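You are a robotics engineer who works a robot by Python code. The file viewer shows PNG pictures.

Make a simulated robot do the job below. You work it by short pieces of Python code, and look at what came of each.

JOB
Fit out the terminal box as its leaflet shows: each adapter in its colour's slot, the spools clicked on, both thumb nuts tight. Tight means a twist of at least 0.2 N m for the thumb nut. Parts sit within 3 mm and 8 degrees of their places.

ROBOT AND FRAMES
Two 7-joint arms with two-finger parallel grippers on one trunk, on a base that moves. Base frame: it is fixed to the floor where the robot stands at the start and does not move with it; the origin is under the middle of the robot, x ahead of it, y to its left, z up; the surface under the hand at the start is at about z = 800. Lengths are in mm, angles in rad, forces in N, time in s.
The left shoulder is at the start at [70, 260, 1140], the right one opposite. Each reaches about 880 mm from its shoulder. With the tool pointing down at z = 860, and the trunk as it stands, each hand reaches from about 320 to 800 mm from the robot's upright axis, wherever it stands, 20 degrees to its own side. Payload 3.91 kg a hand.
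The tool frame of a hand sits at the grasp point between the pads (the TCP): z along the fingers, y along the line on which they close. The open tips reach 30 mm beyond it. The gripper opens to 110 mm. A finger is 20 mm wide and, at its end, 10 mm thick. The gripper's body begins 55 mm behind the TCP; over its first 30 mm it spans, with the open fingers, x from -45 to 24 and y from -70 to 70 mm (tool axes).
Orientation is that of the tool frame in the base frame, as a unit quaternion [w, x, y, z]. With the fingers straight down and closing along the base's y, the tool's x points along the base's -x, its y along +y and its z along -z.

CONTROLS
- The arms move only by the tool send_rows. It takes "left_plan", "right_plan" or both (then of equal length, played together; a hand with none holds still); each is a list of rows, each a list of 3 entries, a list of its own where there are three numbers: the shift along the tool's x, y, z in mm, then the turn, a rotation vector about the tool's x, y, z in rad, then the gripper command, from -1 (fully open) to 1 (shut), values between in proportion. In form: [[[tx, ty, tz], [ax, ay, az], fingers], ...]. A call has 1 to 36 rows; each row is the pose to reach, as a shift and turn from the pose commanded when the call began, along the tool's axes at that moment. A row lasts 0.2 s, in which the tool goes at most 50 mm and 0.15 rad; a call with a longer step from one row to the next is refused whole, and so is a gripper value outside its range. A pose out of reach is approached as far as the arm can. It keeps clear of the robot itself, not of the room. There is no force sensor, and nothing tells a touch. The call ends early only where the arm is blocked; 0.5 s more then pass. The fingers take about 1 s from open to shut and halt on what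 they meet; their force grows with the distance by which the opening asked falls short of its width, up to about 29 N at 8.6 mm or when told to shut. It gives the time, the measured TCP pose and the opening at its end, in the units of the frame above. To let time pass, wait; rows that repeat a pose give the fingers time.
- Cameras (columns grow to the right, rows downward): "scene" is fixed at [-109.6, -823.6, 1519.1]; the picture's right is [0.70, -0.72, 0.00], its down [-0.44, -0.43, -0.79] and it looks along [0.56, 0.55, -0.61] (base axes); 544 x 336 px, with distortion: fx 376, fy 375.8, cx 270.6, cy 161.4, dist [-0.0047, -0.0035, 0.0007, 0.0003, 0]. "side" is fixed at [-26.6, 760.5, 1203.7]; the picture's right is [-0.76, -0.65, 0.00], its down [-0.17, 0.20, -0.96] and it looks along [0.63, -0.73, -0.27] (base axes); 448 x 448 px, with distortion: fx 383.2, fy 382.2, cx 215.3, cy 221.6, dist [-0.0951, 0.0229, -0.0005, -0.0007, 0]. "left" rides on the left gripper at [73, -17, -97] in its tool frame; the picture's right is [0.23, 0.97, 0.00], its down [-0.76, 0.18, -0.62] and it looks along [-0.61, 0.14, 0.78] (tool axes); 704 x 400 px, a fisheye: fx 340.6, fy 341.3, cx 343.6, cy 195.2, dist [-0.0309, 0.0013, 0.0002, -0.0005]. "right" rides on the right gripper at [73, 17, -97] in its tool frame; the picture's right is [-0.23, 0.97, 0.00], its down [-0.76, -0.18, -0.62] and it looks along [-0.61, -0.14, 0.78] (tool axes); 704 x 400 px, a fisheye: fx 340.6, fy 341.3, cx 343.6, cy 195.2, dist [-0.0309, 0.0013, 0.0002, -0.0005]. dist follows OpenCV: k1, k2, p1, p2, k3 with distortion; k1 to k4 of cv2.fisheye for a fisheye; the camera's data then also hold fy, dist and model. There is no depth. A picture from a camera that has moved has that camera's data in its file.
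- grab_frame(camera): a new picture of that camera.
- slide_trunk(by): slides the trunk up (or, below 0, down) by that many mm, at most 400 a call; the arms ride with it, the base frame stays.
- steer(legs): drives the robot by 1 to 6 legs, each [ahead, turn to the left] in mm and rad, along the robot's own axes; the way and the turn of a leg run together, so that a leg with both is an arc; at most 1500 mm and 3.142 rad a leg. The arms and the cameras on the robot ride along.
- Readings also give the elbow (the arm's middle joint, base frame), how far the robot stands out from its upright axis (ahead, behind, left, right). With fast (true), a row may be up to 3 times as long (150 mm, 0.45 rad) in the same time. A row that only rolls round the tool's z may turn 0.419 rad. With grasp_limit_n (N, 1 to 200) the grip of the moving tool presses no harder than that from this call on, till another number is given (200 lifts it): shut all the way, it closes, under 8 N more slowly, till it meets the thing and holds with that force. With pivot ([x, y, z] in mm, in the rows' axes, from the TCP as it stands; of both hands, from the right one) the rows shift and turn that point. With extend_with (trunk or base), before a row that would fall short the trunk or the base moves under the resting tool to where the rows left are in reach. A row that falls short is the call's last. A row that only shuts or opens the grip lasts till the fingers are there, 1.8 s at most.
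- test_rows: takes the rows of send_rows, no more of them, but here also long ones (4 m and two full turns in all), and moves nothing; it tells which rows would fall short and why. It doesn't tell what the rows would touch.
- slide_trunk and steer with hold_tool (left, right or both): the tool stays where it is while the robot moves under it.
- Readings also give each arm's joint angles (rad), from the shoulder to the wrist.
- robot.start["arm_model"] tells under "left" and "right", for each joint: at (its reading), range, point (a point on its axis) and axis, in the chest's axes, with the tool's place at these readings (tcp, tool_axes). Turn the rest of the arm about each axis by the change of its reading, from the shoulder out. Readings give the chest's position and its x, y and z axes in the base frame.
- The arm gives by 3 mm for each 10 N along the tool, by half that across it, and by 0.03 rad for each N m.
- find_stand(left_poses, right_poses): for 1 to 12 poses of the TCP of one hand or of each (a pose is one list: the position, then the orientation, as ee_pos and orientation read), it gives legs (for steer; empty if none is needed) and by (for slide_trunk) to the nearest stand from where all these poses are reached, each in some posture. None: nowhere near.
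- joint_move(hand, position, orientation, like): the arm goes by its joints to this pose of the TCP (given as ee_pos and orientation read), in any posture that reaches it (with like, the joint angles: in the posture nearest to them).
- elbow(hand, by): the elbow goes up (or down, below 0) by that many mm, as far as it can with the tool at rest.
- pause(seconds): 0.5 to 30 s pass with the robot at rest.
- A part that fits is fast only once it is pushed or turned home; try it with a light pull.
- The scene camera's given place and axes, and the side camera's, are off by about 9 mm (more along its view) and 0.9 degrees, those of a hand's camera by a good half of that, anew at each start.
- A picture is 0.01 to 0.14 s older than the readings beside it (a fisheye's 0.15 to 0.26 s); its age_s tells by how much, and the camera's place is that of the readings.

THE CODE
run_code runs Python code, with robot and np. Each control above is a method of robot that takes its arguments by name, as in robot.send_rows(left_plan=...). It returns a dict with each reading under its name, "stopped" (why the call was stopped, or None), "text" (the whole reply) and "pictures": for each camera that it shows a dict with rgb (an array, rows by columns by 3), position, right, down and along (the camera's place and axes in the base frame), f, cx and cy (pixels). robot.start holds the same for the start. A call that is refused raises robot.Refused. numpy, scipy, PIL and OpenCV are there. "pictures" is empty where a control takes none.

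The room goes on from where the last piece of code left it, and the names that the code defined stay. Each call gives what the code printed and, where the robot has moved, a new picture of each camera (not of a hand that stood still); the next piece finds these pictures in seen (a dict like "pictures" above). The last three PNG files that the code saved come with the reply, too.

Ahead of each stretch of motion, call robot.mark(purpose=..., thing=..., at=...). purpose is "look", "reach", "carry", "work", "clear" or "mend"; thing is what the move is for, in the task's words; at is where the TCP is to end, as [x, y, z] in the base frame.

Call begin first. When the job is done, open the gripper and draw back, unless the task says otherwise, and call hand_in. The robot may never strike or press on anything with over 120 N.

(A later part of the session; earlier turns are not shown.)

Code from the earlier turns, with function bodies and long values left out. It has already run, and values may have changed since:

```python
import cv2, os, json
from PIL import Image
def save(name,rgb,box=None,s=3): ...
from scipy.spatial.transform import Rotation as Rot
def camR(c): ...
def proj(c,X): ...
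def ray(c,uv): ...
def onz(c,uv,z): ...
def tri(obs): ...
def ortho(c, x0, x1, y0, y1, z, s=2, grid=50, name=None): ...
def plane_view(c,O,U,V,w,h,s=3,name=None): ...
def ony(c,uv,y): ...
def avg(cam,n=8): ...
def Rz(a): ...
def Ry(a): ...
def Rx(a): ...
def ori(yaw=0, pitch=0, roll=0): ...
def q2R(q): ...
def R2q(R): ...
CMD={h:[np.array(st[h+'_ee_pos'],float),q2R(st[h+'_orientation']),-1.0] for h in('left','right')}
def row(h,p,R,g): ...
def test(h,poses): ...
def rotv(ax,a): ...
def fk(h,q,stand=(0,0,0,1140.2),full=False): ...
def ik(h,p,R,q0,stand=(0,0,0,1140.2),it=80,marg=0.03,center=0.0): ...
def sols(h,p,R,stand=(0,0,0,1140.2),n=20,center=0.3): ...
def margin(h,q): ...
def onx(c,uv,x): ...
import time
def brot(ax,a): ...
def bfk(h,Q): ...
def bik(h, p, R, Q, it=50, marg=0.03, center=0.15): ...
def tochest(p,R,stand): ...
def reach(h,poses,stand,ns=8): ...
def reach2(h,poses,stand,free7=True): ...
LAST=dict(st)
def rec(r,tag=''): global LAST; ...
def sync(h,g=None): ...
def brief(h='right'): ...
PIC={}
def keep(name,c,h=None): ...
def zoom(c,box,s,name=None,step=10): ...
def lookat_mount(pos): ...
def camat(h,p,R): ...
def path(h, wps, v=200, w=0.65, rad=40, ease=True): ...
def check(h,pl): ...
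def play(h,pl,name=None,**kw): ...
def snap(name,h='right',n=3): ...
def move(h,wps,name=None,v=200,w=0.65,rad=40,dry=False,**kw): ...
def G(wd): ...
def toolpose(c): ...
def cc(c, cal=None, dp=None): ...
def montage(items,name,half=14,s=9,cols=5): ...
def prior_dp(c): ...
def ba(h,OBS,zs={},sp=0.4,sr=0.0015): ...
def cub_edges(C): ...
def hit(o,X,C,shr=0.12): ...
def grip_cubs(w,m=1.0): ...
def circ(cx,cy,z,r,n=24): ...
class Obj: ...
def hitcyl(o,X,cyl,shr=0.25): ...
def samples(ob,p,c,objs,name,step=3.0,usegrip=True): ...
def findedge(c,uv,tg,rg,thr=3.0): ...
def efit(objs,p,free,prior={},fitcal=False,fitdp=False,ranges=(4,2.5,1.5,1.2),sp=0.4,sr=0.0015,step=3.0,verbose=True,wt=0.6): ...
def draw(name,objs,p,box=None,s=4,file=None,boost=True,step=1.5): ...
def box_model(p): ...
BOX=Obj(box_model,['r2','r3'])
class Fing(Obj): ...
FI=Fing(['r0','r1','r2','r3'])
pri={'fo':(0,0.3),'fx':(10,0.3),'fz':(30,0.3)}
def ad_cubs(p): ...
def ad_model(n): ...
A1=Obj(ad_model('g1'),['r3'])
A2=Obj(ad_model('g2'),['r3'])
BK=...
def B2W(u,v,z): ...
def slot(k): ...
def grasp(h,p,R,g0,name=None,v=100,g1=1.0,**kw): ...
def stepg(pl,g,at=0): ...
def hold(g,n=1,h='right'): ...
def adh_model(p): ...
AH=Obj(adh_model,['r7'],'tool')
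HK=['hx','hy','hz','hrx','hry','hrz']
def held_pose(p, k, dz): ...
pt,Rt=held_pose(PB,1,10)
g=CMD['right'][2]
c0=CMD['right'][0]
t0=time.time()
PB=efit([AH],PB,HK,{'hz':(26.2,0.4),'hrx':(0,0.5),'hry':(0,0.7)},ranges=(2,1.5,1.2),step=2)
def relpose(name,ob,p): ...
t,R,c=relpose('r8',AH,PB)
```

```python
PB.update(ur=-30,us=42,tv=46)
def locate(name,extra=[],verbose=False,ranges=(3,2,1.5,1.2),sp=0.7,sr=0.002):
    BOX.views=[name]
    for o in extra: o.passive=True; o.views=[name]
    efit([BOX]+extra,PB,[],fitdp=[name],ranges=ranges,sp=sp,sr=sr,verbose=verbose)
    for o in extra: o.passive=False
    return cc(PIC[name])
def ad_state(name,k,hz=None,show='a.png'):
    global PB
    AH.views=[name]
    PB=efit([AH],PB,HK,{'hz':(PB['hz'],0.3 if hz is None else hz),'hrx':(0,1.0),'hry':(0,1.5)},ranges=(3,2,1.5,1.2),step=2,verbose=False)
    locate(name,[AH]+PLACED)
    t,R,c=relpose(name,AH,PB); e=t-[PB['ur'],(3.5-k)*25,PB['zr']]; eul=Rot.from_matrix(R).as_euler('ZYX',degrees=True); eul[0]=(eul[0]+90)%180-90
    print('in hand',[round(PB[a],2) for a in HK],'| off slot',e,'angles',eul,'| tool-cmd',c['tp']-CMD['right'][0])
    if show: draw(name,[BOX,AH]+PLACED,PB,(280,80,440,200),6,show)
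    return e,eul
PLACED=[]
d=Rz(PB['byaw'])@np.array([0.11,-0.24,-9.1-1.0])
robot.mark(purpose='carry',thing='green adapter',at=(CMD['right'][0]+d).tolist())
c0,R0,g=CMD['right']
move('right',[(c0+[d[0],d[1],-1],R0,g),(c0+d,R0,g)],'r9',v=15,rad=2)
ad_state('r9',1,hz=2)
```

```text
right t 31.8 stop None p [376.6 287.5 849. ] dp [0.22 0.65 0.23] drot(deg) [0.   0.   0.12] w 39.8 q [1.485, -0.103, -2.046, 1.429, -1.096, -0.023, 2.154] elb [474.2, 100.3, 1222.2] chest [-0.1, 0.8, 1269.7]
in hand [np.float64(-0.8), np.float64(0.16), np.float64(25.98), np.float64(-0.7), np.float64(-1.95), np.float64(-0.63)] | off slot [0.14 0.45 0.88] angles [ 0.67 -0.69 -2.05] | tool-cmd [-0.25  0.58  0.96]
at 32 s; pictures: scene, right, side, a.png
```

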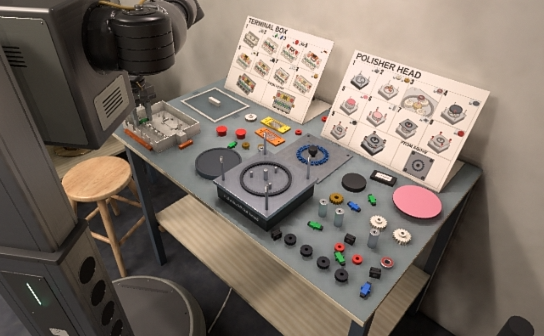

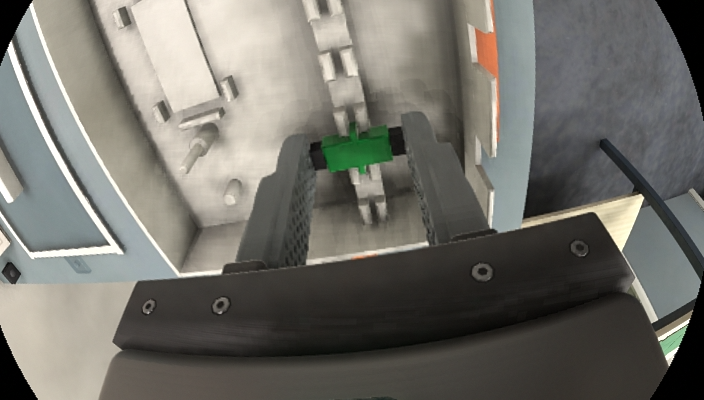

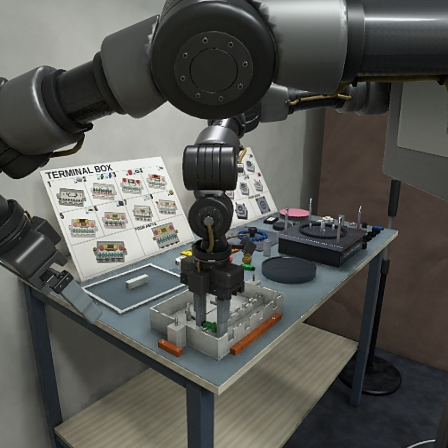

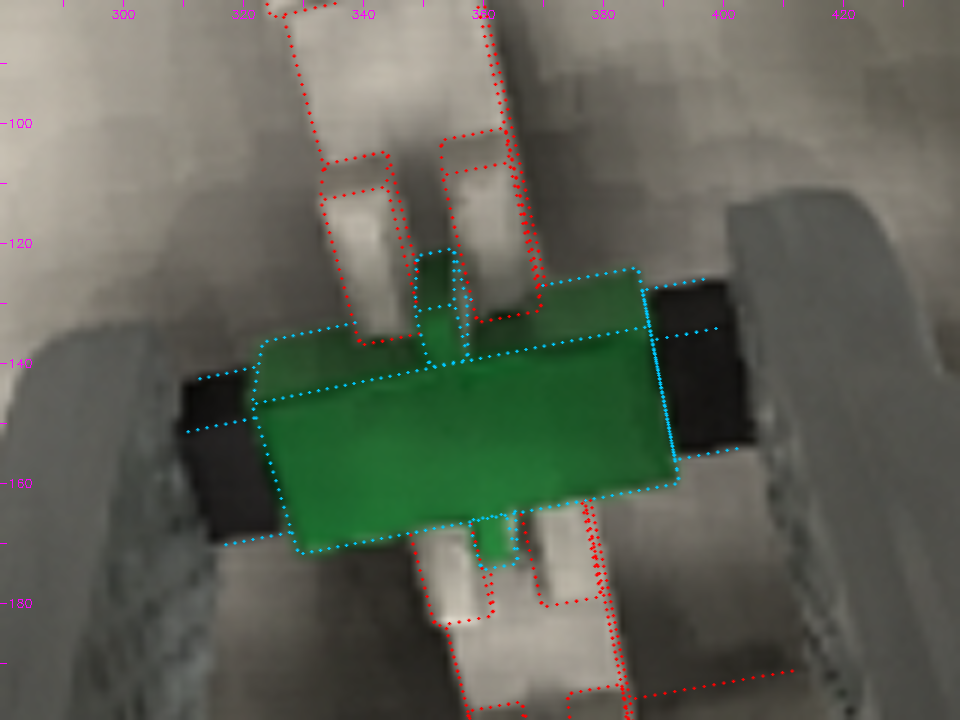

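```python
def nudge(d,name=None,v=15,g=None,h='right',**kw):
    c0,R0,g0=CMD[h]; g=g0 if g is None else g
    pl=[(p,R,g) for p,R,_ in path(h,[(c0+np.asarray(d,float),R0,g0)],v,rad=v*0.1)]
    return play(h,pl,name,**kw)
PB.update(hz=26.3,hrx=0,hry=0,hrz=0)
robot.mark(purpose='work',thing='green adapter',at=(CMD['right'][0]).tolist())
nudge([0,0,-1.5],'r10'); ad_state('r10',1,hz=0.3,show='a.png')
nudge([0,0,4.5],'r11'); ad_state('r11',1,hz=0.3,show='b.png')
```

```text
right t 32.2 stop None p [376.6 287.6 848.9] dp [0.22 0.75 1.63] drot(deg) [0.   0.   0.12] w 39.8 q [1.485, -0.103, -2.046, 1.429, -1.096, -0.023, 2.154] elb [474.2, 100.3, 1222.2] chest [-0.1, 0.8, 1269.7]
in hand [np.float64(-0.95), np.float64(0.18), np.float64(26.26), np.float64(-0.74), np.float64(-1.21), np.float64(-0.67)] | off slot [-0.24  0.64  0.07] angles [ 0.67 -0.72 -1.28] | tool-cmd [-0.61  0.68  1.93]
right t 33.3 stop None p [375.9 286.7 851.4] dp [-0.48 -0.15 -0.37] drot(deg) [0.   0.   0.12] w 39.8 q [1.491, -0.105, -2.061, 1.433, -1.082, -0.016, 2.161] elb [472.2, 101.3, 1229.3] chest [0.2, -0.1, 1272.1]
in hand [np.float64(-1.05), np.float64(0.16), np.float64(26.35), np.float64(-0.68), np.float64(-1.83), np.float64(-0.59)] | off slot [-0.28  0.58  2.81] angles [ 0.57 -0.63 -1.94] | tool-cmd [-0.69  0.45  0.26]
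at 33 s; pictures: scene, side, a.png, b.png
```

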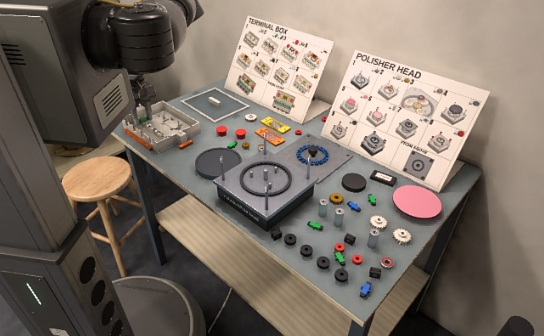

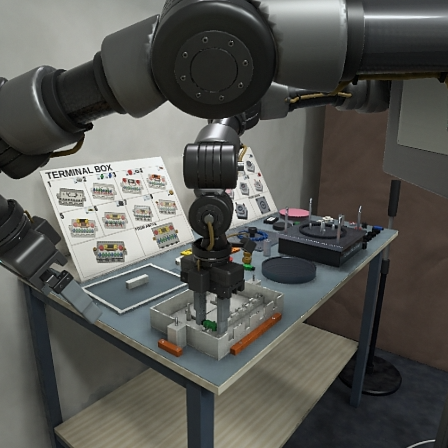

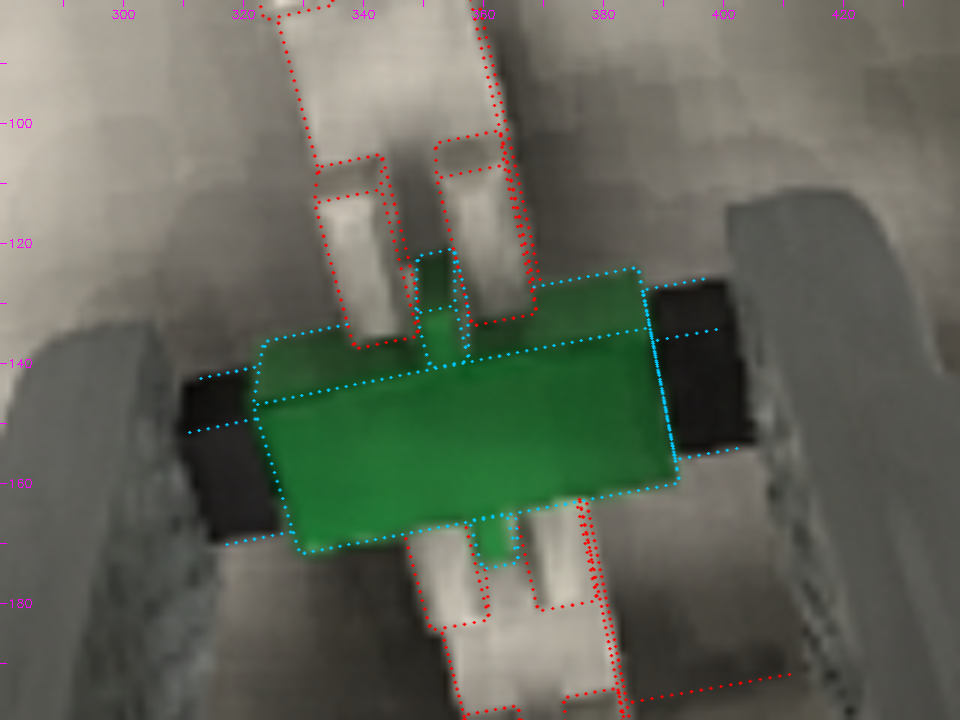

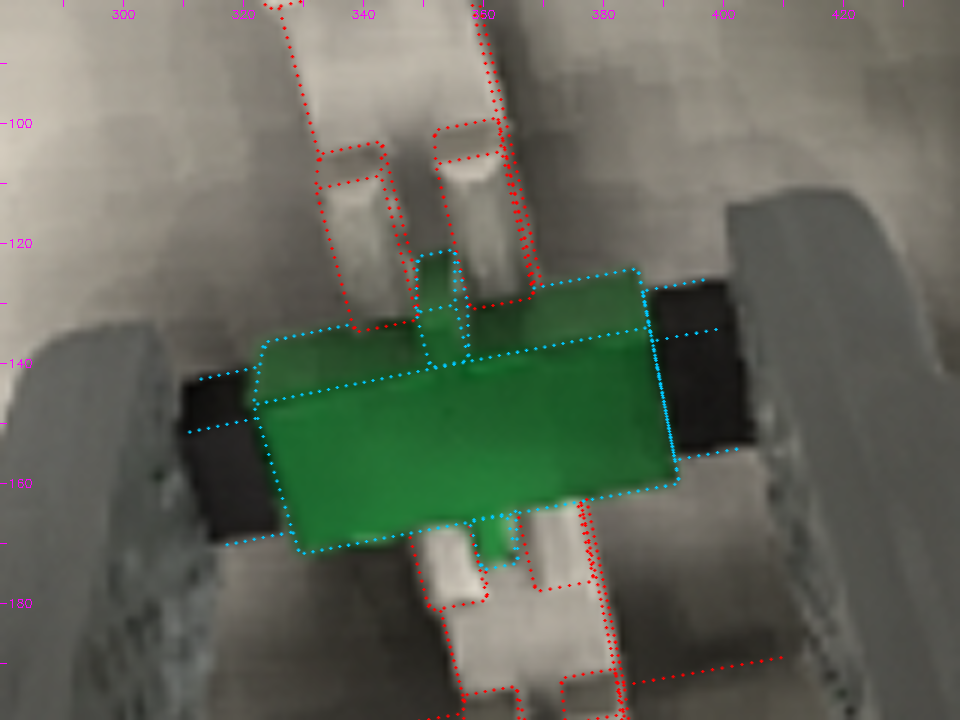

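```python
nudge([0,0,-7.5],'r12',grasp_limit_n=9); ad_state('r12',1,hz=1.0,show='a.png')
nudge([0,0,7.0],'r13'); ad_state('r13',1,hz=0.5,show='b.png')
```

```text
right t 34.2 stop None p [376.3 285.8 848.3] dp [-0.08 -1.05  4.03] drot(deg) [ 0.16 -0.16  0.12] w 39.2 q [1.484, -0.108, -2.063, 1.421, -1.079, -0.017, 2.154] elb [469.4, 102.2, 1226.9] chest [-1.1, -0.8, 1272.5]
in hand [np.float64(-1.29), np.float64(0.18), np.float64(26.78), np.float64(-0.32), np.float64(-0.42), np.float64(-0.43)] | off slot [ 0.05  1.16 -0.59] angles [ 0.42 -0.25 -0.54] | tool-cmd [-0.39  0.9   4.79]
right t 35.2 stop None p [376.3 286.9 850.6] dp [-0.08  0.05 -0.67] drot(deg) [0.16 0.   0.28] w 39.3 q [1.489, -0.106, -2.058, 1.428, -1.084, -0.017, 2.155] elb [469.6, 103.5, 1225.5] chest [-0.2, -0.5, 1272.1]
in hand [np.float64(-1.15), np.float64(0.19), np.float64(26.54), np.float64(-0.67), np.float64(-1.27), np.float64(-0.59)] | off slot [0.11 1.09 0.34] angles [ 0.66 -0.66 -1.33] | tool-cmd [-0.26  0.94 -1.52]
at 35 s; pictures: scene, side, a.png, b.png
```

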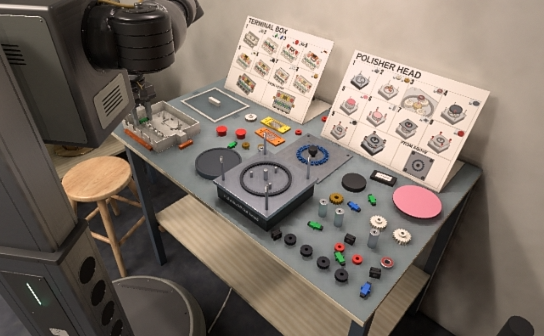

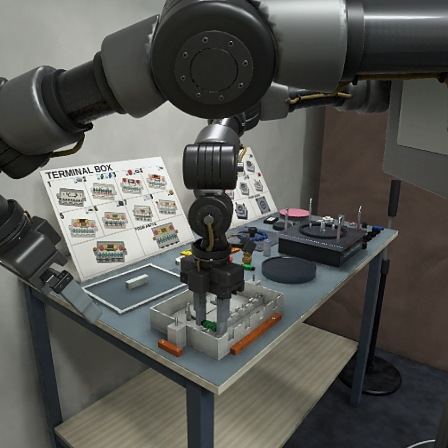

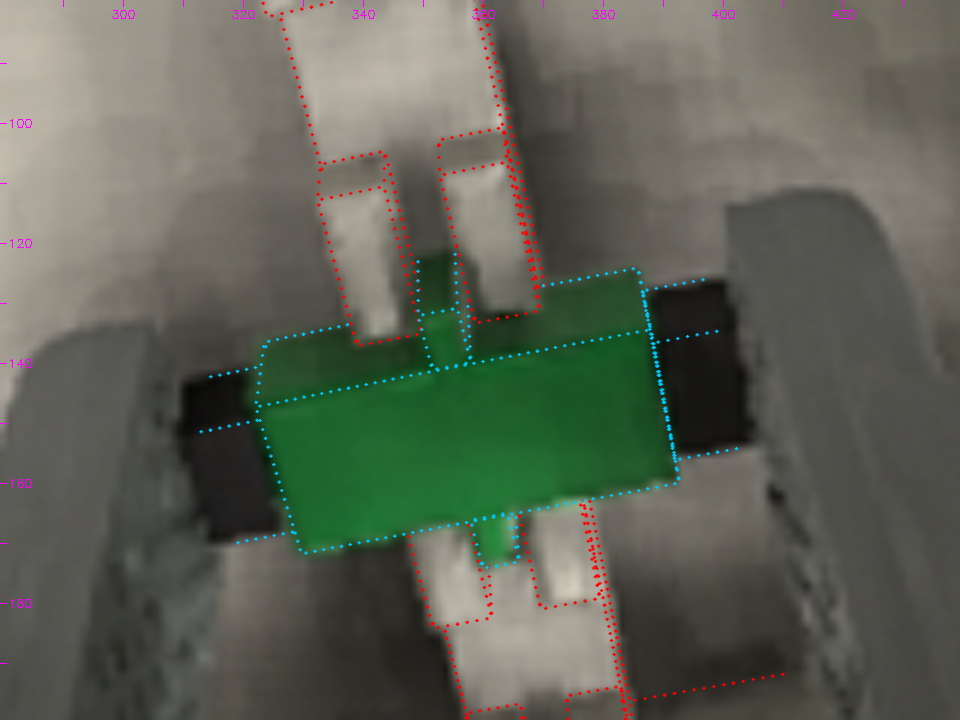

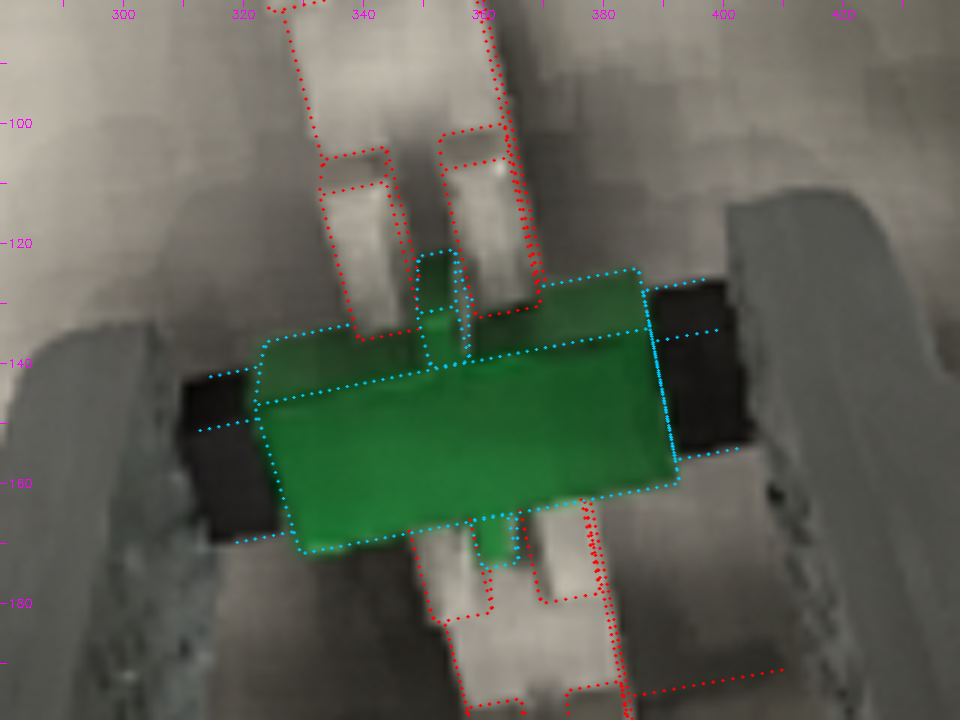

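```python
nudge([0,0,2.0],'r14'); ad_state('r14',1,hz=0.5,show='b.png')
def flowcmp(a,b,box):
    x0,y0,x1,y1=box; A=cv2.cvtColor(PIC[a]['rgb'],cv2.COLOR_RGB2GRAY).astype(np.float32);B=cv2.cvtColor(PIC[b]['rgb'],cv2.COLOR_RGB2GRAY).astype(np.float32)
    A=cv2.GaussianBlur(A,(0,0),0.8)-cv2.GaussianBlur(A,(0,0),3);B=cv2.GaussianBlur(B,(0,0),0.8)-cv2.GaussianBlur(B,(0,0),3)
    m=12; xs,ys=max(0,x0-m),max(0,y0-m); r=cv2.matchTemplate(B[ys:y1+m,xs:x1+m],A[y0:y1,x0:x1],cv2.TM_CCOEFF_NORMED); _,mx,_,(i,j)=cv2.minMaxLoc(r)
    f=lambda a,b,c:0.5*(a-c)/(a-2*b+c)
    try: return np.array([xs+i-x0+f(*r[j,i-1:i+2]),ys+j-y0+f(*r[j-1:j+2,i]),mx])
    except Exception: return np.array([xs+i-x0,ys+j-y0,mx])
for n in('r9','r10','r11','r12','r13','r14'): print(n,round(PIC[n]['cmd'][0][2],2),PIC[n]['rd']['right_ee_pos'],flowcmp('r10',n,(150,85,240,180)),flowcmp('r10',n,(310,30,370,110)),flowcmp('r10',n,(440,20,510,140)),flowcmp('r10',n,(315,135,400,175)))
```

```text
right t 35.8 stop None p [375.7 287.1 853.6] dp [-0.68  0.25  0.33] drot(deg) [0.16 0.   0.28] w 39.3 q [1.492, -0.105, -2.054, 1.435, -1.087, -0.017, 2.161] elb [473.2, 104.5, 1228.1] chest [-0.2, -0.4, 1272.2]
in hand [np.float64(-1.1), np.float64(0.16), np.float64(26.37), np.float64(-0.68), np.float64(-1.94), np.float64(-0.66)] | off slot [-0.4   0.71  2.68] angles [ 0.66 -0.63 -2.03] | tool-cmd [-0.81  0.53 -1.35]
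r9 848.77 [376.6, 287.5, 849.0] [ 1.05 -0.54  0.93] [ 0.97 -0.39  0.91] [ 0.29 -0.33  0.95] [ 0.31 -0.01  0.93]
r10 847.27 [376.6, 287.6, 848.9] [ 0. -0.  1.] [-0. -0.  1.] [-0.  0.  1.] [0. 0. 1.]
r11 851.77 [375.9, 286.7, 851.4] [ 2.04 -2.11  0.91] [ 0.02 -1.17  0.91] [-2.7  -1.45  0.84] [0.06 0.03 0.9 ]
r12 844.27 [376.3, 285.8, 848.3] [ 0.16 -0.49  0.94] [ 0.27 -0.77  0.92] [0.68 0.25 0.93] [0.15 0.01 0.94]
r13 851.27 [376.3, 286.9, 850.6] [ 0.82 -1.17  0.94] [ 0.74 -1.08  0.9 ] [ 0.25 -0.75  0.94] [0.33 0.02 0.91]
r14 853.27 [375.7, 287.1, 853.6] [ 1.69 -2.1   0.88] [-0.26 -1.19  0.89] [-2.9  -1.22  0.83] [0.14 0.03 0.91]
at 36 s; pictures: scene, side, b.png
```

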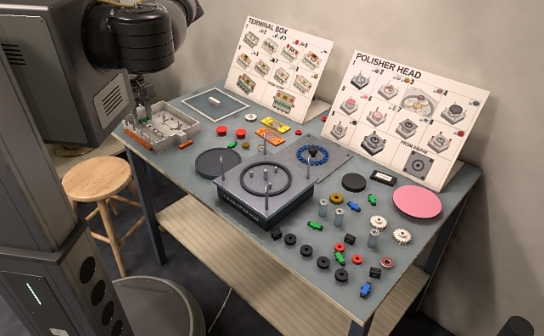

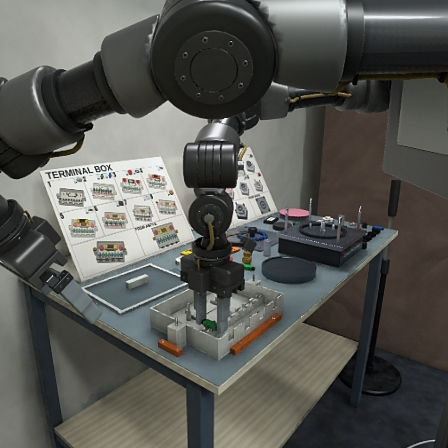

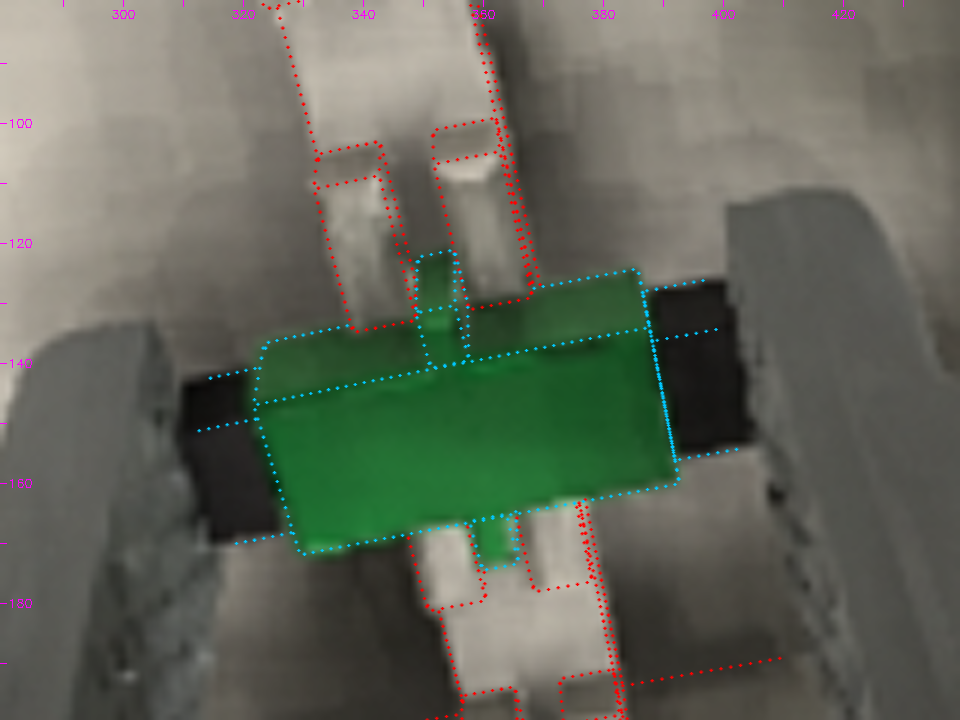

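```python
def spool_model(n):
    return lambda p: dict(R=np.eye(3),t=[p[n+'x'],p[n+'y'],p['z0']],cubs=[],cyl=[(0,0,0,p['sph']-p['spt'],p['spr']),(0,0,p['sph']-p['spt'],p['sph'],p['spR'])])
def nut_model(n):
    return lambda p: dict(R=np.eye(3),t=[p[n+'x'],p[n+'y'],p['z0']],cubs=[],cyl=[(0,0,0,p['nh'],p['nr'])],extra=[circ(0,0,p['nh'],p['nhr'],12)])
def dish_model(p): return dict(R=np.eye(3),t=[p['dx'],p['dy'],p['z0']],cubs=[],cyl=[(0,0,0,p['dh'],p['dr'])])
print(tri([(cc(PIC['r4']),(124,135.5)),(cc(PIC['r5']),(93,174))]),tri([(cc(PIC['r4']),(115,26.5)),(cc(PIC['r5']),(71.5,46.5))]))
PB.update(s1x=572,s1y=-3,s2x=540,s2y=55,sph=23,spt=2.5,spr=13,spR=18,n1x=544,n1y=-60,nh=13,nr=13,nhr=2.8,dx=425,dy=-74,dh=18,dr=70)
S1=Obj(spool_model('s1'),['r4','r5']);S2=Obj(spool_model('s2'),['r4','r5','r6']);N1=Obj(nut_model('n1'),['r4','r5']);DI=Obj(dish_model,['r3','r4','r5','r6'])
PB=efit([S1,S2,N1,DI],PB,'s1x s1y s2x s2y sph spt spr spR n1x n1y nh nr nhr dx dy dh dr'.split(),ranges=(10,7,5,3,2,1.5))
draw('r5',[S1,S2,N1,DI],PB,(20,0,500,280),3,'a.png');draw('r6',[S1,S2,N1,DI],PB,(0,0,300,280),3,'b.png');
```

```text
(array([573.04,  -2.91, 820.47]), [array([0.7, 0.7]), array([-0.8, -0.8])]) (array([544.56, -59.36, 814.06]), [array([-0.1, -0.5]), array([0.2, 0.6])])
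s1x=574.10(0.11) s1y=-2.94(0.05) s2x=540.37(0.09) s2y=56.61(0.07) sph=22.02(0.09) spt=0.00(0.06) spr=14.77(0.07) spR=18.58(0.03) n1x=544.33(0.33) n1y=-59.47(0.10) nh=13.58(0.37) nr=12.38(0.07) nhr=2.75(0.08) dx=421.74(0.12) dy=-78.93(0.28) dh=19.69(0.22) dr=71.67(0.28)
fit [('r4', 115, 0.18), ('r5', 123, 0.2), ('r4', 66, 0.15), ('r5', 103, 0.14), ('r6', 92, 0.24), ('r4', 48, 0.25), ('r5', 72, 0.39), ('r3', 77, 0.52), ('r4', 40, 0.34), ('r5', 66, 0.5), ('r6', 69, 0.54)]
at 36 s; pictures: a.png, b.png
```

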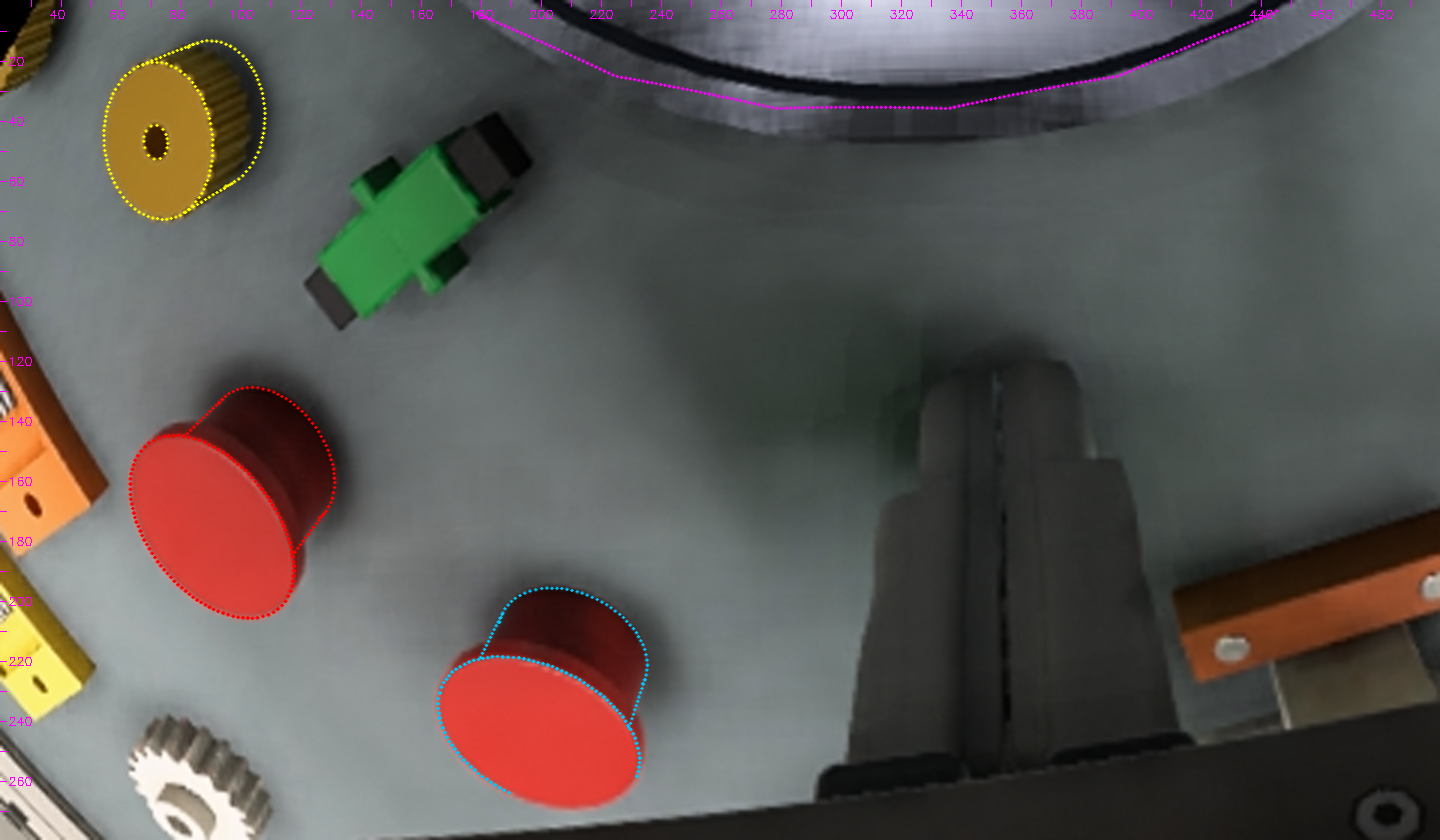

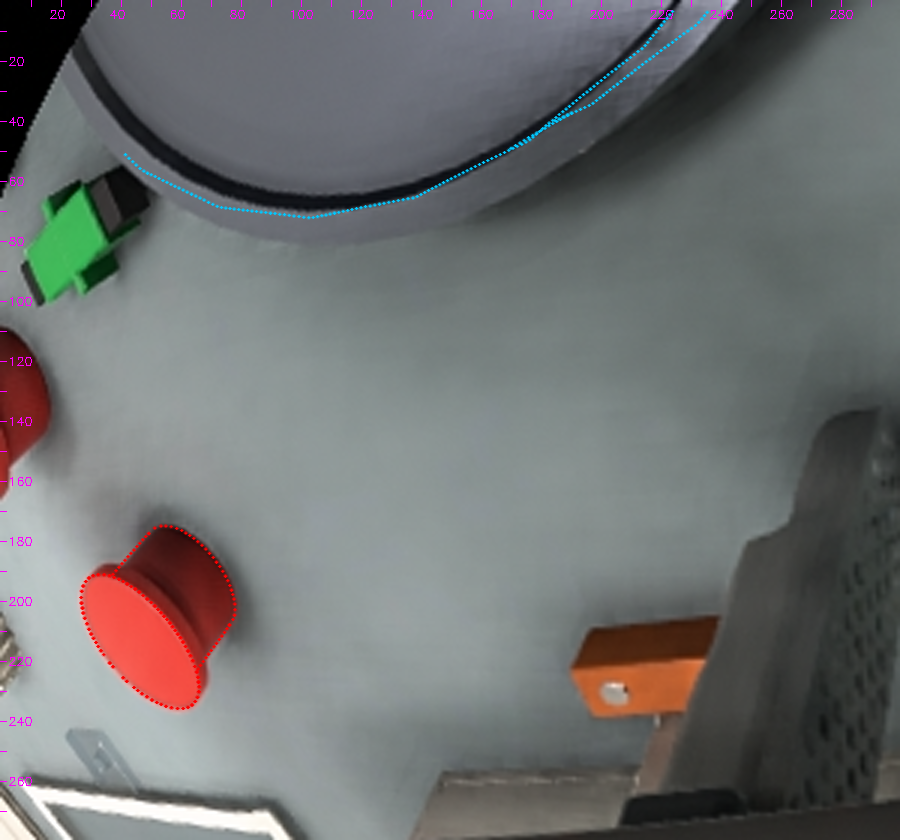

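```python
def placed_ad(k):
    o=Obj(lambda p: dict(R=Rz(p['byaw']),t=slot(k),cubs=ad_cubs(p)),[]); return o
def release_and_go(wps,gopen,name,down=None,v=200,lift=895,gnext=None,rad=40,w=0.65):
    c0,R0,g0=CMD['right']; pl=[]
    if down is not None:
        c0=c0+np.asarray(down,float); pl+=[(c0,R0,g0),(c0,R0,g0)]
    pl+=[(c0,R0,gopen),(c0,R0,gopen)]
    keepc=CMD['right']; CMD['right']=[c0,R0,gopen]
    gn=gopen if gnext is None else gnext
    p2=path('right',[((c0[0],c0[1],lift),R0,0,130)]+wps,v,w,rad); CMD['right']=keepc
    pl+=[(p,R,(gn if (i>0 and max(a[0][2] for a in p2[:i])>lift-15) else gopen)) for i,(p,R,_) in enumerate(p2)]
    t=check('right',pl[:36])
    if 'every row is in reach' not in t: print(t); return
    return play('right',pl,name)
robot.mark(purpose='carry',thing='green adapter',at=[376.4,286.8,848.6])
nudge([0,-0.3,848.6-CMD['right'][0][2]],v=25)
Z=Rz(PB['g1a']); pg=np.array([PB['g1x'],PB['g1y'],832.0])+Z@[1.3,4.3,0]; Rg=ori(90+PB['g1a'])
robot.mark(purpose='mend',thing='green adapter that slipped away',at=pg.tolist())
release_and_go([((pg[0],pg[1],895),Rg,0),((pg[0],pg[1],862),Rg,0,100)],G(46),'r15')
PLACED.append(placed_ad(1))
A1.views=['r15'];S1.views=['r15'];N1.views=['r15'];S2.views=['r15']
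PB['spt']=2.5
efit([A1,S1,N1,S2],PB,[],fitdp=['r15'])
c=cc(PIC['r15']); im=ortho(c,460,600,-80,20,820.5,7,10)
def outline(im,pts,x1,y1,s,col=(255,255,0)):
    cv2.polylines(im,[np.array([[(y1-y)*s,(x1-x)*s] for x,y in pts]).round().astype(np.int32)],True,col,1)
for sg in(1,-1): outline(im,[(pg+Z@[sg*a,b,0])[:2] for a,b in((23,-10),(33.5,-10),(33.5,10),(23,10))],600,20,7)
Image.fromarray(im).save('a.png'); print(c['tp']-CMD['right'][0])
```

```text
right t 36.4 stop None p [375.7 286.  848.8] dp [-0.68 -0.55  0.2 ] drot(deg) [0.16 0.   0.28] w 39.5 q [1.484, -0.105, -2.059, 1.428, -1.084, -0.023, 2.155] elb [471.9, 101.5, 1225.7] chest [-0.1, -0.3, 1272.2]
right t 40.3 stop None p [516.7 -22.1 862.2] dp [-0.48 -2.38  0.2 ] drot(deg) [-0.09  0.07 -0.28] w 46.6 q [1.557, 0.794, -2.154, 2.054, -1.042, -0.271, 1.672] elb [585.7, -207.5, 1250.3] chest [-0.2, -0.1, 1267.9]

r15 dp-prior [-0.03  1.27 -0.52  0.07 -0.05  0.12]
fit [('r15', 135, 0.31), ('r15', 55, 0.21), ('r15', 64, 0.31), ('r15', 36, 0.27)]
[-0.52 -0.93 -0.54]
at 40 s; pictures: scene, right, side, a.png
```

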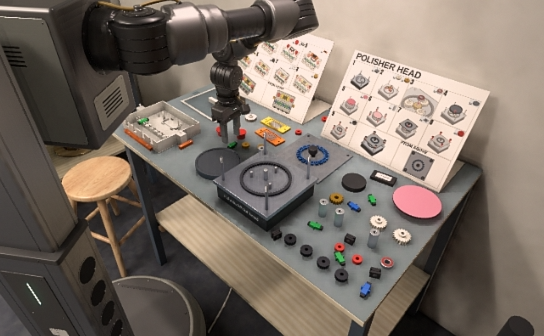

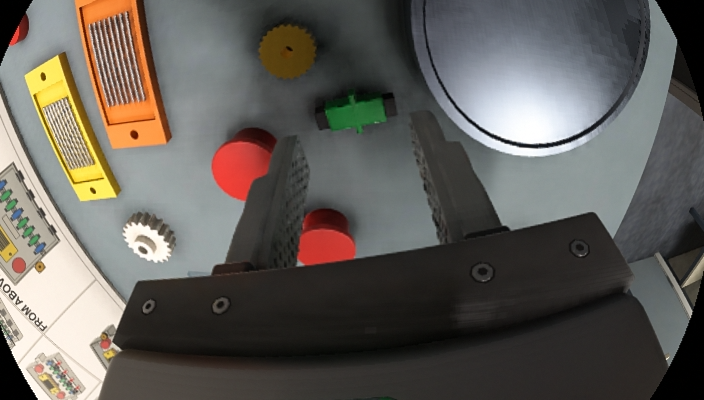

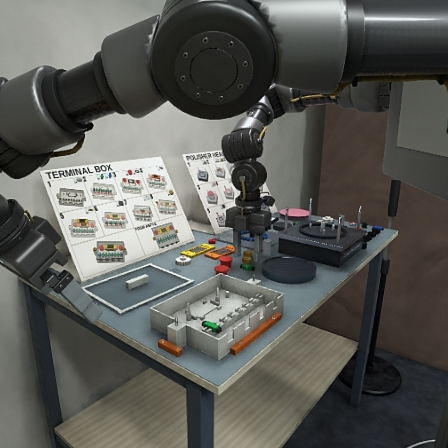

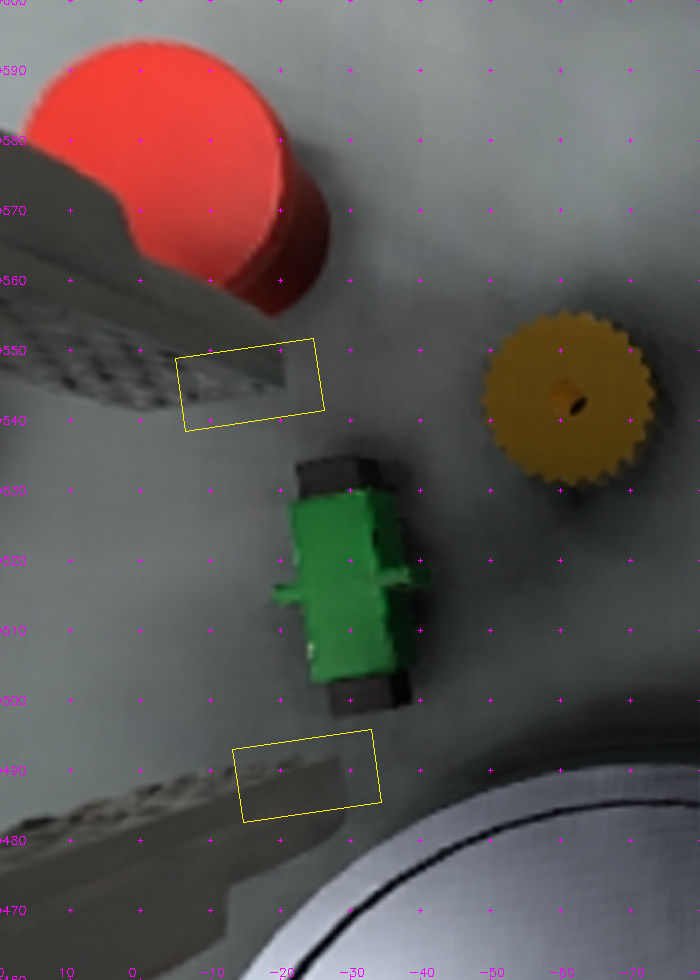

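```python
def pick_ad(p,R,name,hx0=0.0,hy0=0.0):
    global PB
    g0=CMD['right'][2]; p=np.asarray(p,float)
    pl=path('right',[(p,R,g0)],70,rad=14)+[(p,R,g0),(p,R,G(36.5)),(p,R,G(36.5))]
    t=check('right',pl)
    if 'every row is in reach' not in t: print(t); return False
    play('right',pl,name,grasp_limit_n=5)
    if not 38.5<LAST['right_width']<41: print('BAD WIDTH'); return False
    c=cc(PIC[name],dp=prior_dp(PIC[name])); hz=0.5*(c['tp'][2]+p[2]-0.4)-PB['z0']-PB['ah']/2
    PB.update(hx=hx0,hy=0.15,hz=hz,hrx=0,hry=0,hrz=0); AH.views=[name]
    PB=efit([AH],PB,HK,{'hz':(hz,0.3),'hrx':(0,0.5),'hry':(0,0.5)},ranges=(5,3,2,1.5,1.2),step=2)
    return True
def carry_ad(k,name,via=[],v=200,z=895):
    q=dict(PB,hrx=0,hry=0); pt,Rt=held_pose(q,k,10); g=CMD['right'][2]; c0=CMD['right'][0]
    robot.mark(purpose='carry',thing='adapter',at=(pt-[0,0,10]).tolist())
    r=move('right',[((c0[0],c0[1],z),CMD['right'][1],g,130)]+[(a,b,g) for a,b in via]+[((pt[0],pt[1],895),Rt,g),(pt,Rt,g,90)],name,v=v,rad=40)
    if r is None: return None
    return ad_state(name,k)
if pick_ad(pg+[0,0.5,0],Rg,'r16',hx0=4.0):
    draw('r16',[AH],PB,(280,80,440,200),4,'b.png')
    e,eul=carry_ad(2,'r17')
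```

```text
right t 42.8 stop None p [516.7 -17.8 832.3] dp [-0.48  1.42  0.3 ] drot(deg) [-0.09  0.07 -0.28] w 39.4 q [1.482, 0.777, -2.154, 1.986, -0.993, -0.305, 1.621] elb [583.3, -200.8, 1224.5] chest [-0.2, 0.1, 1267.9]
hx=4.57(0.16) hy=-0.08(0.06) hz=26.22(0.26) hrx=0.35(0.44) hry=0.14(0.40) hrz=0.18(0.29)
fit [('r16', 194, 0.35)]
right t 46.0 stop None p [376.7 266.6 859.5] dp [ 0.55 -0.96  0.4 ] drot(deg) [ 0.16  0.   -0.07] w 39.5 q [1.485, -0.044, -2.002, 1.531, -1.14, -0.07, 2.178] elb [486.6, 88.8, 1224.1] chest [1.0, 1.0, 1271.5]
in hand [np.float64(4.26), np.float64(0.24), np.float64(26.48), np.float64(-0.45), np.float64(-2.5), np.float64(-0.14)] | off slot [-0.86  1.4  11.76] angles [ 0.6  -0.47 -2.57] | tool-cmd [-0.52  0.84  2.02]
at 46 s; pictures: scene, right, side, b.png, a.png
```

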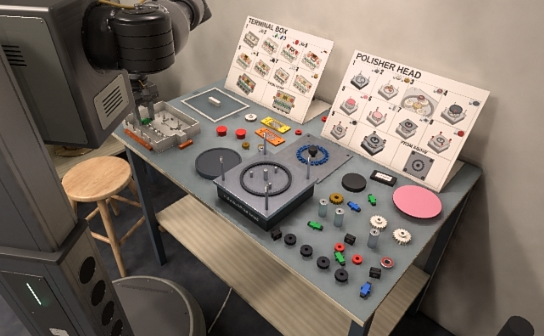

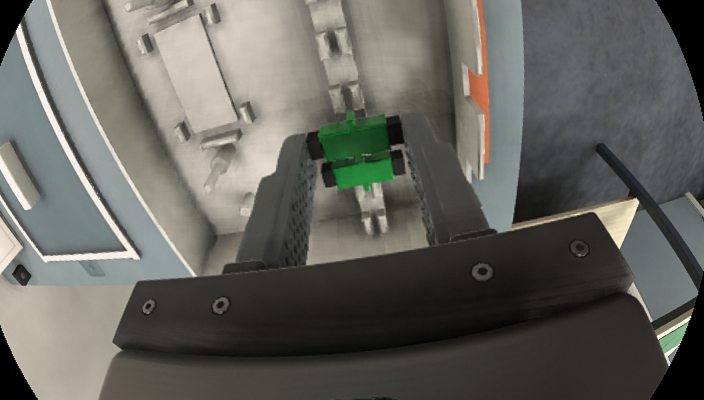

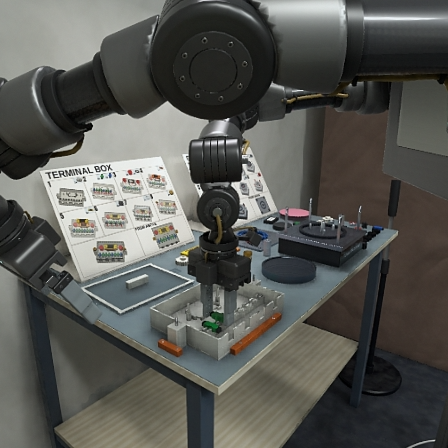

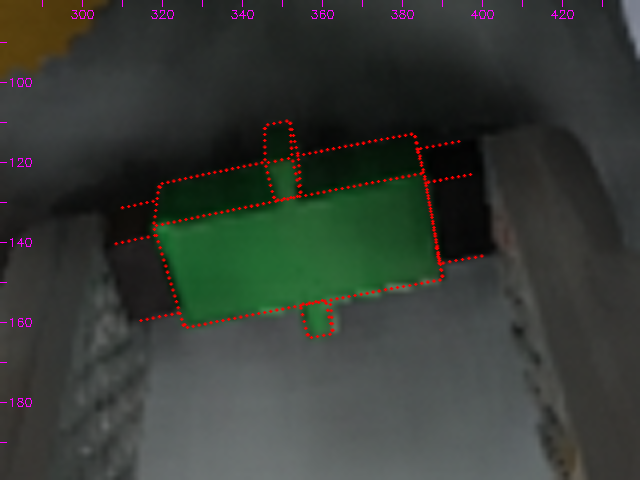

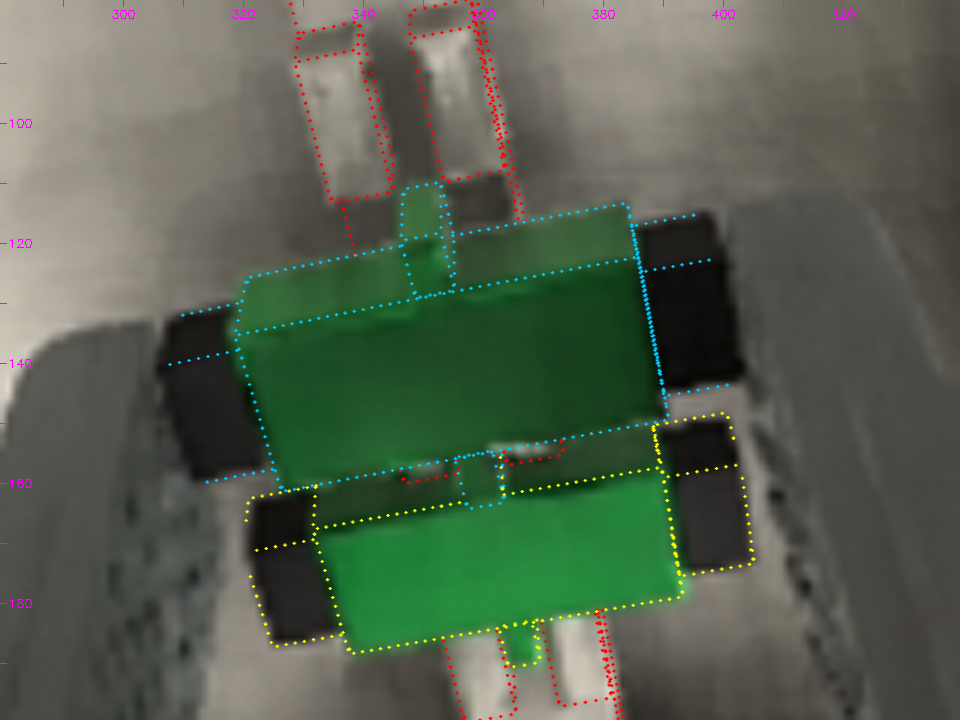

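```python
for n in ['r8','r9','r10','r11','r12','r13','r14','r17']:
    c=PIC[n]; p,R=toolpose(c); k=cc(c)
    print(n,'cam-cmd',p-c['cmd'][0],'read-cmd',np.array(c['rd']['right_ee_pos'])-c['cmd'][0],'fit-cmd',k['tp']-c['cmd'][0],'rot cam',np.degrees(Rot.from_matrix(R@c['cmd'][1].T).as_rotvec()),'fit',np.degrees(Rot.from_matrix(k['tR']@c['cmd'][1].T).as_rotvec()))
locate('r17',[AH]+PLACED,verbose=True,sp=2,sr=0.005)
draw('r17',[BOX,AH]+PLACED,PB,(60,0,520,270),3,'a.png');
```

```text
r8 cam-cmd [-0.92  0.21  0.18] read-cmd [-0.47 -0.19 -0.67] fit-cmd [-0.44  0.11 -0.53] rot cam [ 0.19 -0.05  0.32] fit [ 0.09 -0.05  0.2 ]
r9 cam-cmd [ 1.09  0.82 -0.28] read-cmd [0.22 0.65 0.23] fit-cmd [-0.25  0.58  0.96] rot cam [0.08 0.04 0.19] fit [0.09 0.01 0.35]
r10 cam-cmd [1.1  0.88 1.19] read-cmd [0.22 0.75 1.63] fit-cmd [-0.61  0.68  1.93] rot cam [0.05 0.03 0.19] fit [ 0.07 -0.01  0.31]
r11 cam-cmd [ 1.14  0.62 -0.33] read-cmd [-0.48 -0.15 -0.37] fit-cmd [-0.69  0.45  0.26] rot cam [ 0.26 -0.02  0.14] fit [ 0.11 -0.04  0.3 ]
r12 cam-cmd [ 0.89 -0.14  5.45] read-cmd [-0.08 -1.05  4.03] fit-cmd [-0.39  0.9   4.79] rot cam [ 0.15 -0.12  0.24] fit [ 0.11 -0.06  0.31]
r13 cam-cmd [ 0.64  0.39 -1.09] read-cmd [-0.08  0.05 -0.67] fit-cmd [-0.26  0.94 -1.52] rot cam [ 0.12 -0.13  0.21] fit [0.06 0.   0.39]
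r14 cam-cmd [-0.74  1.83 -0.79] read-cmd [-0.68  0.25  0.33] fit-cmd [-0.81  0.53 -1.35] rot cam [0.15 0.04 0.13] fit [ 0.08 -0.04  0.32]
r17 cam-cmd [ 1.18 -0.   -0.05] read-cmd [ 0.55 -0.96  0.4 ] fit-cmd [-0.52  0.84  2.02] rot cam [ 0.11 -0.01  0.16] fit [0.06 0.03 0.27]

r17 dp-prior [-1.45  1.3   1.99 -0.07  0.07  0.24]
fit [('r17', 1002, 0.21)]
at 46 s; pictures: a.png
```

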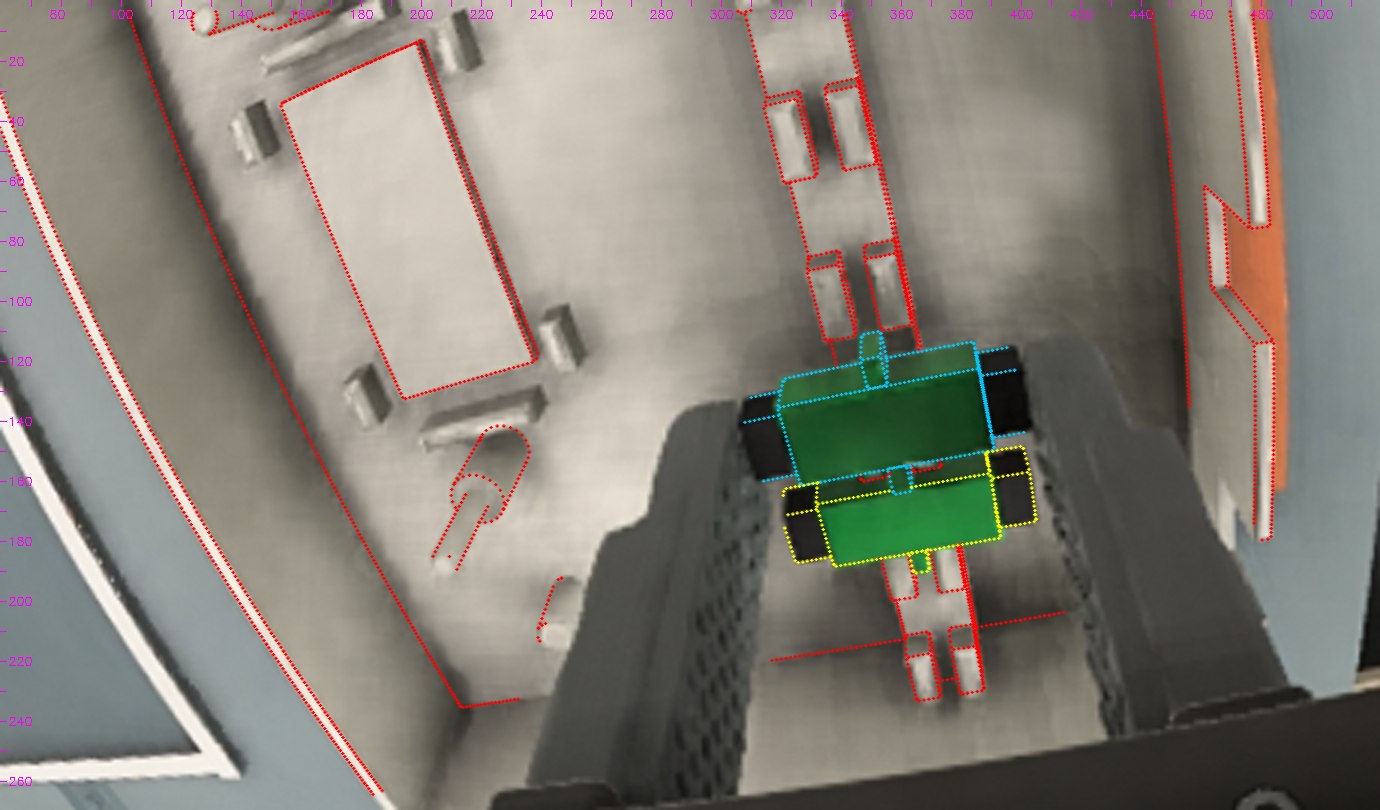

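```python
for i in range(3):
    r=robot.grab_frame(camera='right'); c=r['pictures']['right']; print({k:v for k,v in r.items() if k!='pictures'},c['age_s'],c['position'])
print(PIC['r17']['age_s'],PIC['r17']['position'])
snap('r18'); print(flowcmp('r17','r18',(150,85,240,180)),flowcmp('r17','r18',(310,30,370,100)),flowcmp('r17','r18',(440,20,510,140)))
ad_state('r18',2)
print(open('now.json').read()[:1500])
```

```text
{'stopped': None, 'text': 'taken', 'taken': ''} 0.188 [362.4 194.1 956.3]
{'stopped': None, 'text': 'taken', 'taken': ''} 0.188 [362.4 194.1 956.3]
{'stopped': None, 'text': 'taken', 'taken': ''} 0.188 [362.4 194.1 956.3]
0.188 [362.4 194.1 956.3]
[-0.  0.  1.] [0.   0.01 1.  ] [0. 0. 1.]
in hand [np.float64(4.17), np.float64(0.21), np.float64(26.7), np.float64(-0.48), np.float64(-2.51), np.float64(-0.16)] | off slot [-0.84  1.5  11.56] angles [ 0.62 -0.52 -2.57] | tool-cmd [-0.52  0.84  2.04]
{"scene": "pics/120_scene", "right": "pics/120_right", "left": "pics/120_left", "side": "pics/120_side"}
at 46 s; pictures: a.png
```

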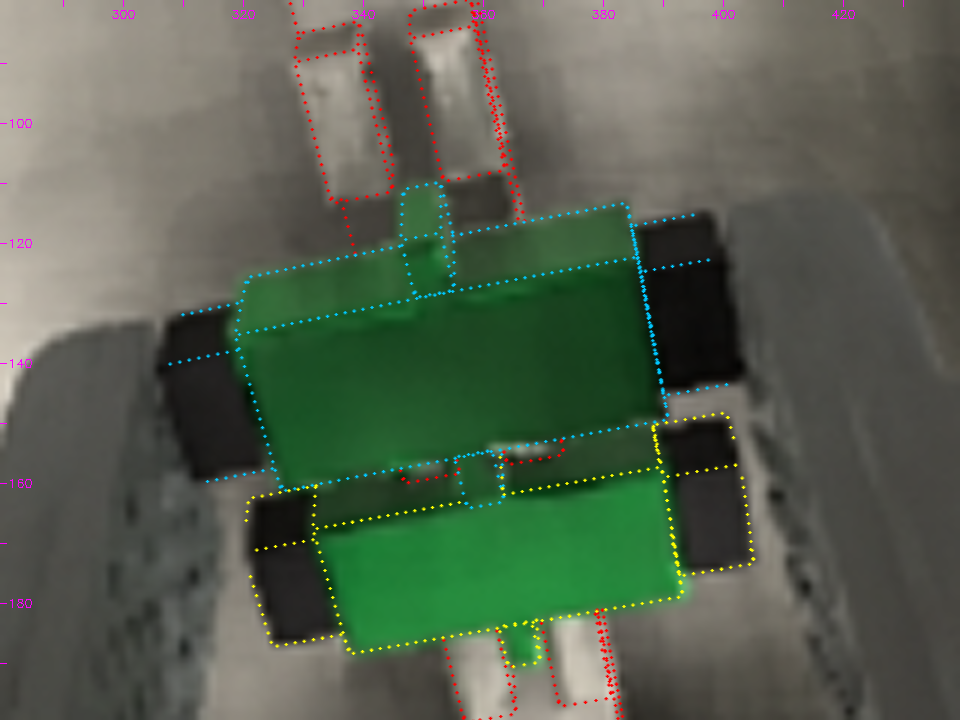

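```python
rec(robot.pause(seconds=0.5)); brief(); snap('r19',n=1); print(flowcmp('r17','r19',(150,85,240,180)),flowcmp('r17','r19',(310,30,370,100)),flowcmp('r17','r19',(440,20,510,140)))
PB.update(hz=26.25)
e,eul=ad_state('r19',2,hz=0.1)
```

```text
right t 46.5 stop None p [376.6 266.4 859.7] dp [ 0.45 -1.16  0.6 ] drot(deg) [ 0.16  0.   -0.07] w 39.5 q [1.485, -0.044, -2.0, 1.532, -1.14, -0.07, 2.178] elb [486.0, 85.8, 1224.8] chest [0.9, 0.9, 1271.5]
[0.5  2.13 0.89] [1.52 1.84 0.81] [2.59 2.62 0.72]
in hand [np.float64(4.4), np.float64(0.3), np.float64(26.27), np.float64(-0.66), np.float64(-2.48), np.float64(-0.22)] | off slot [-0.42  0.73 10.48] angles [ 0.62 -0.63 -2.52] | tool-cmd [-0.02  0.33  0.53]
at 47 s; pictures: scene, side, a.png
```

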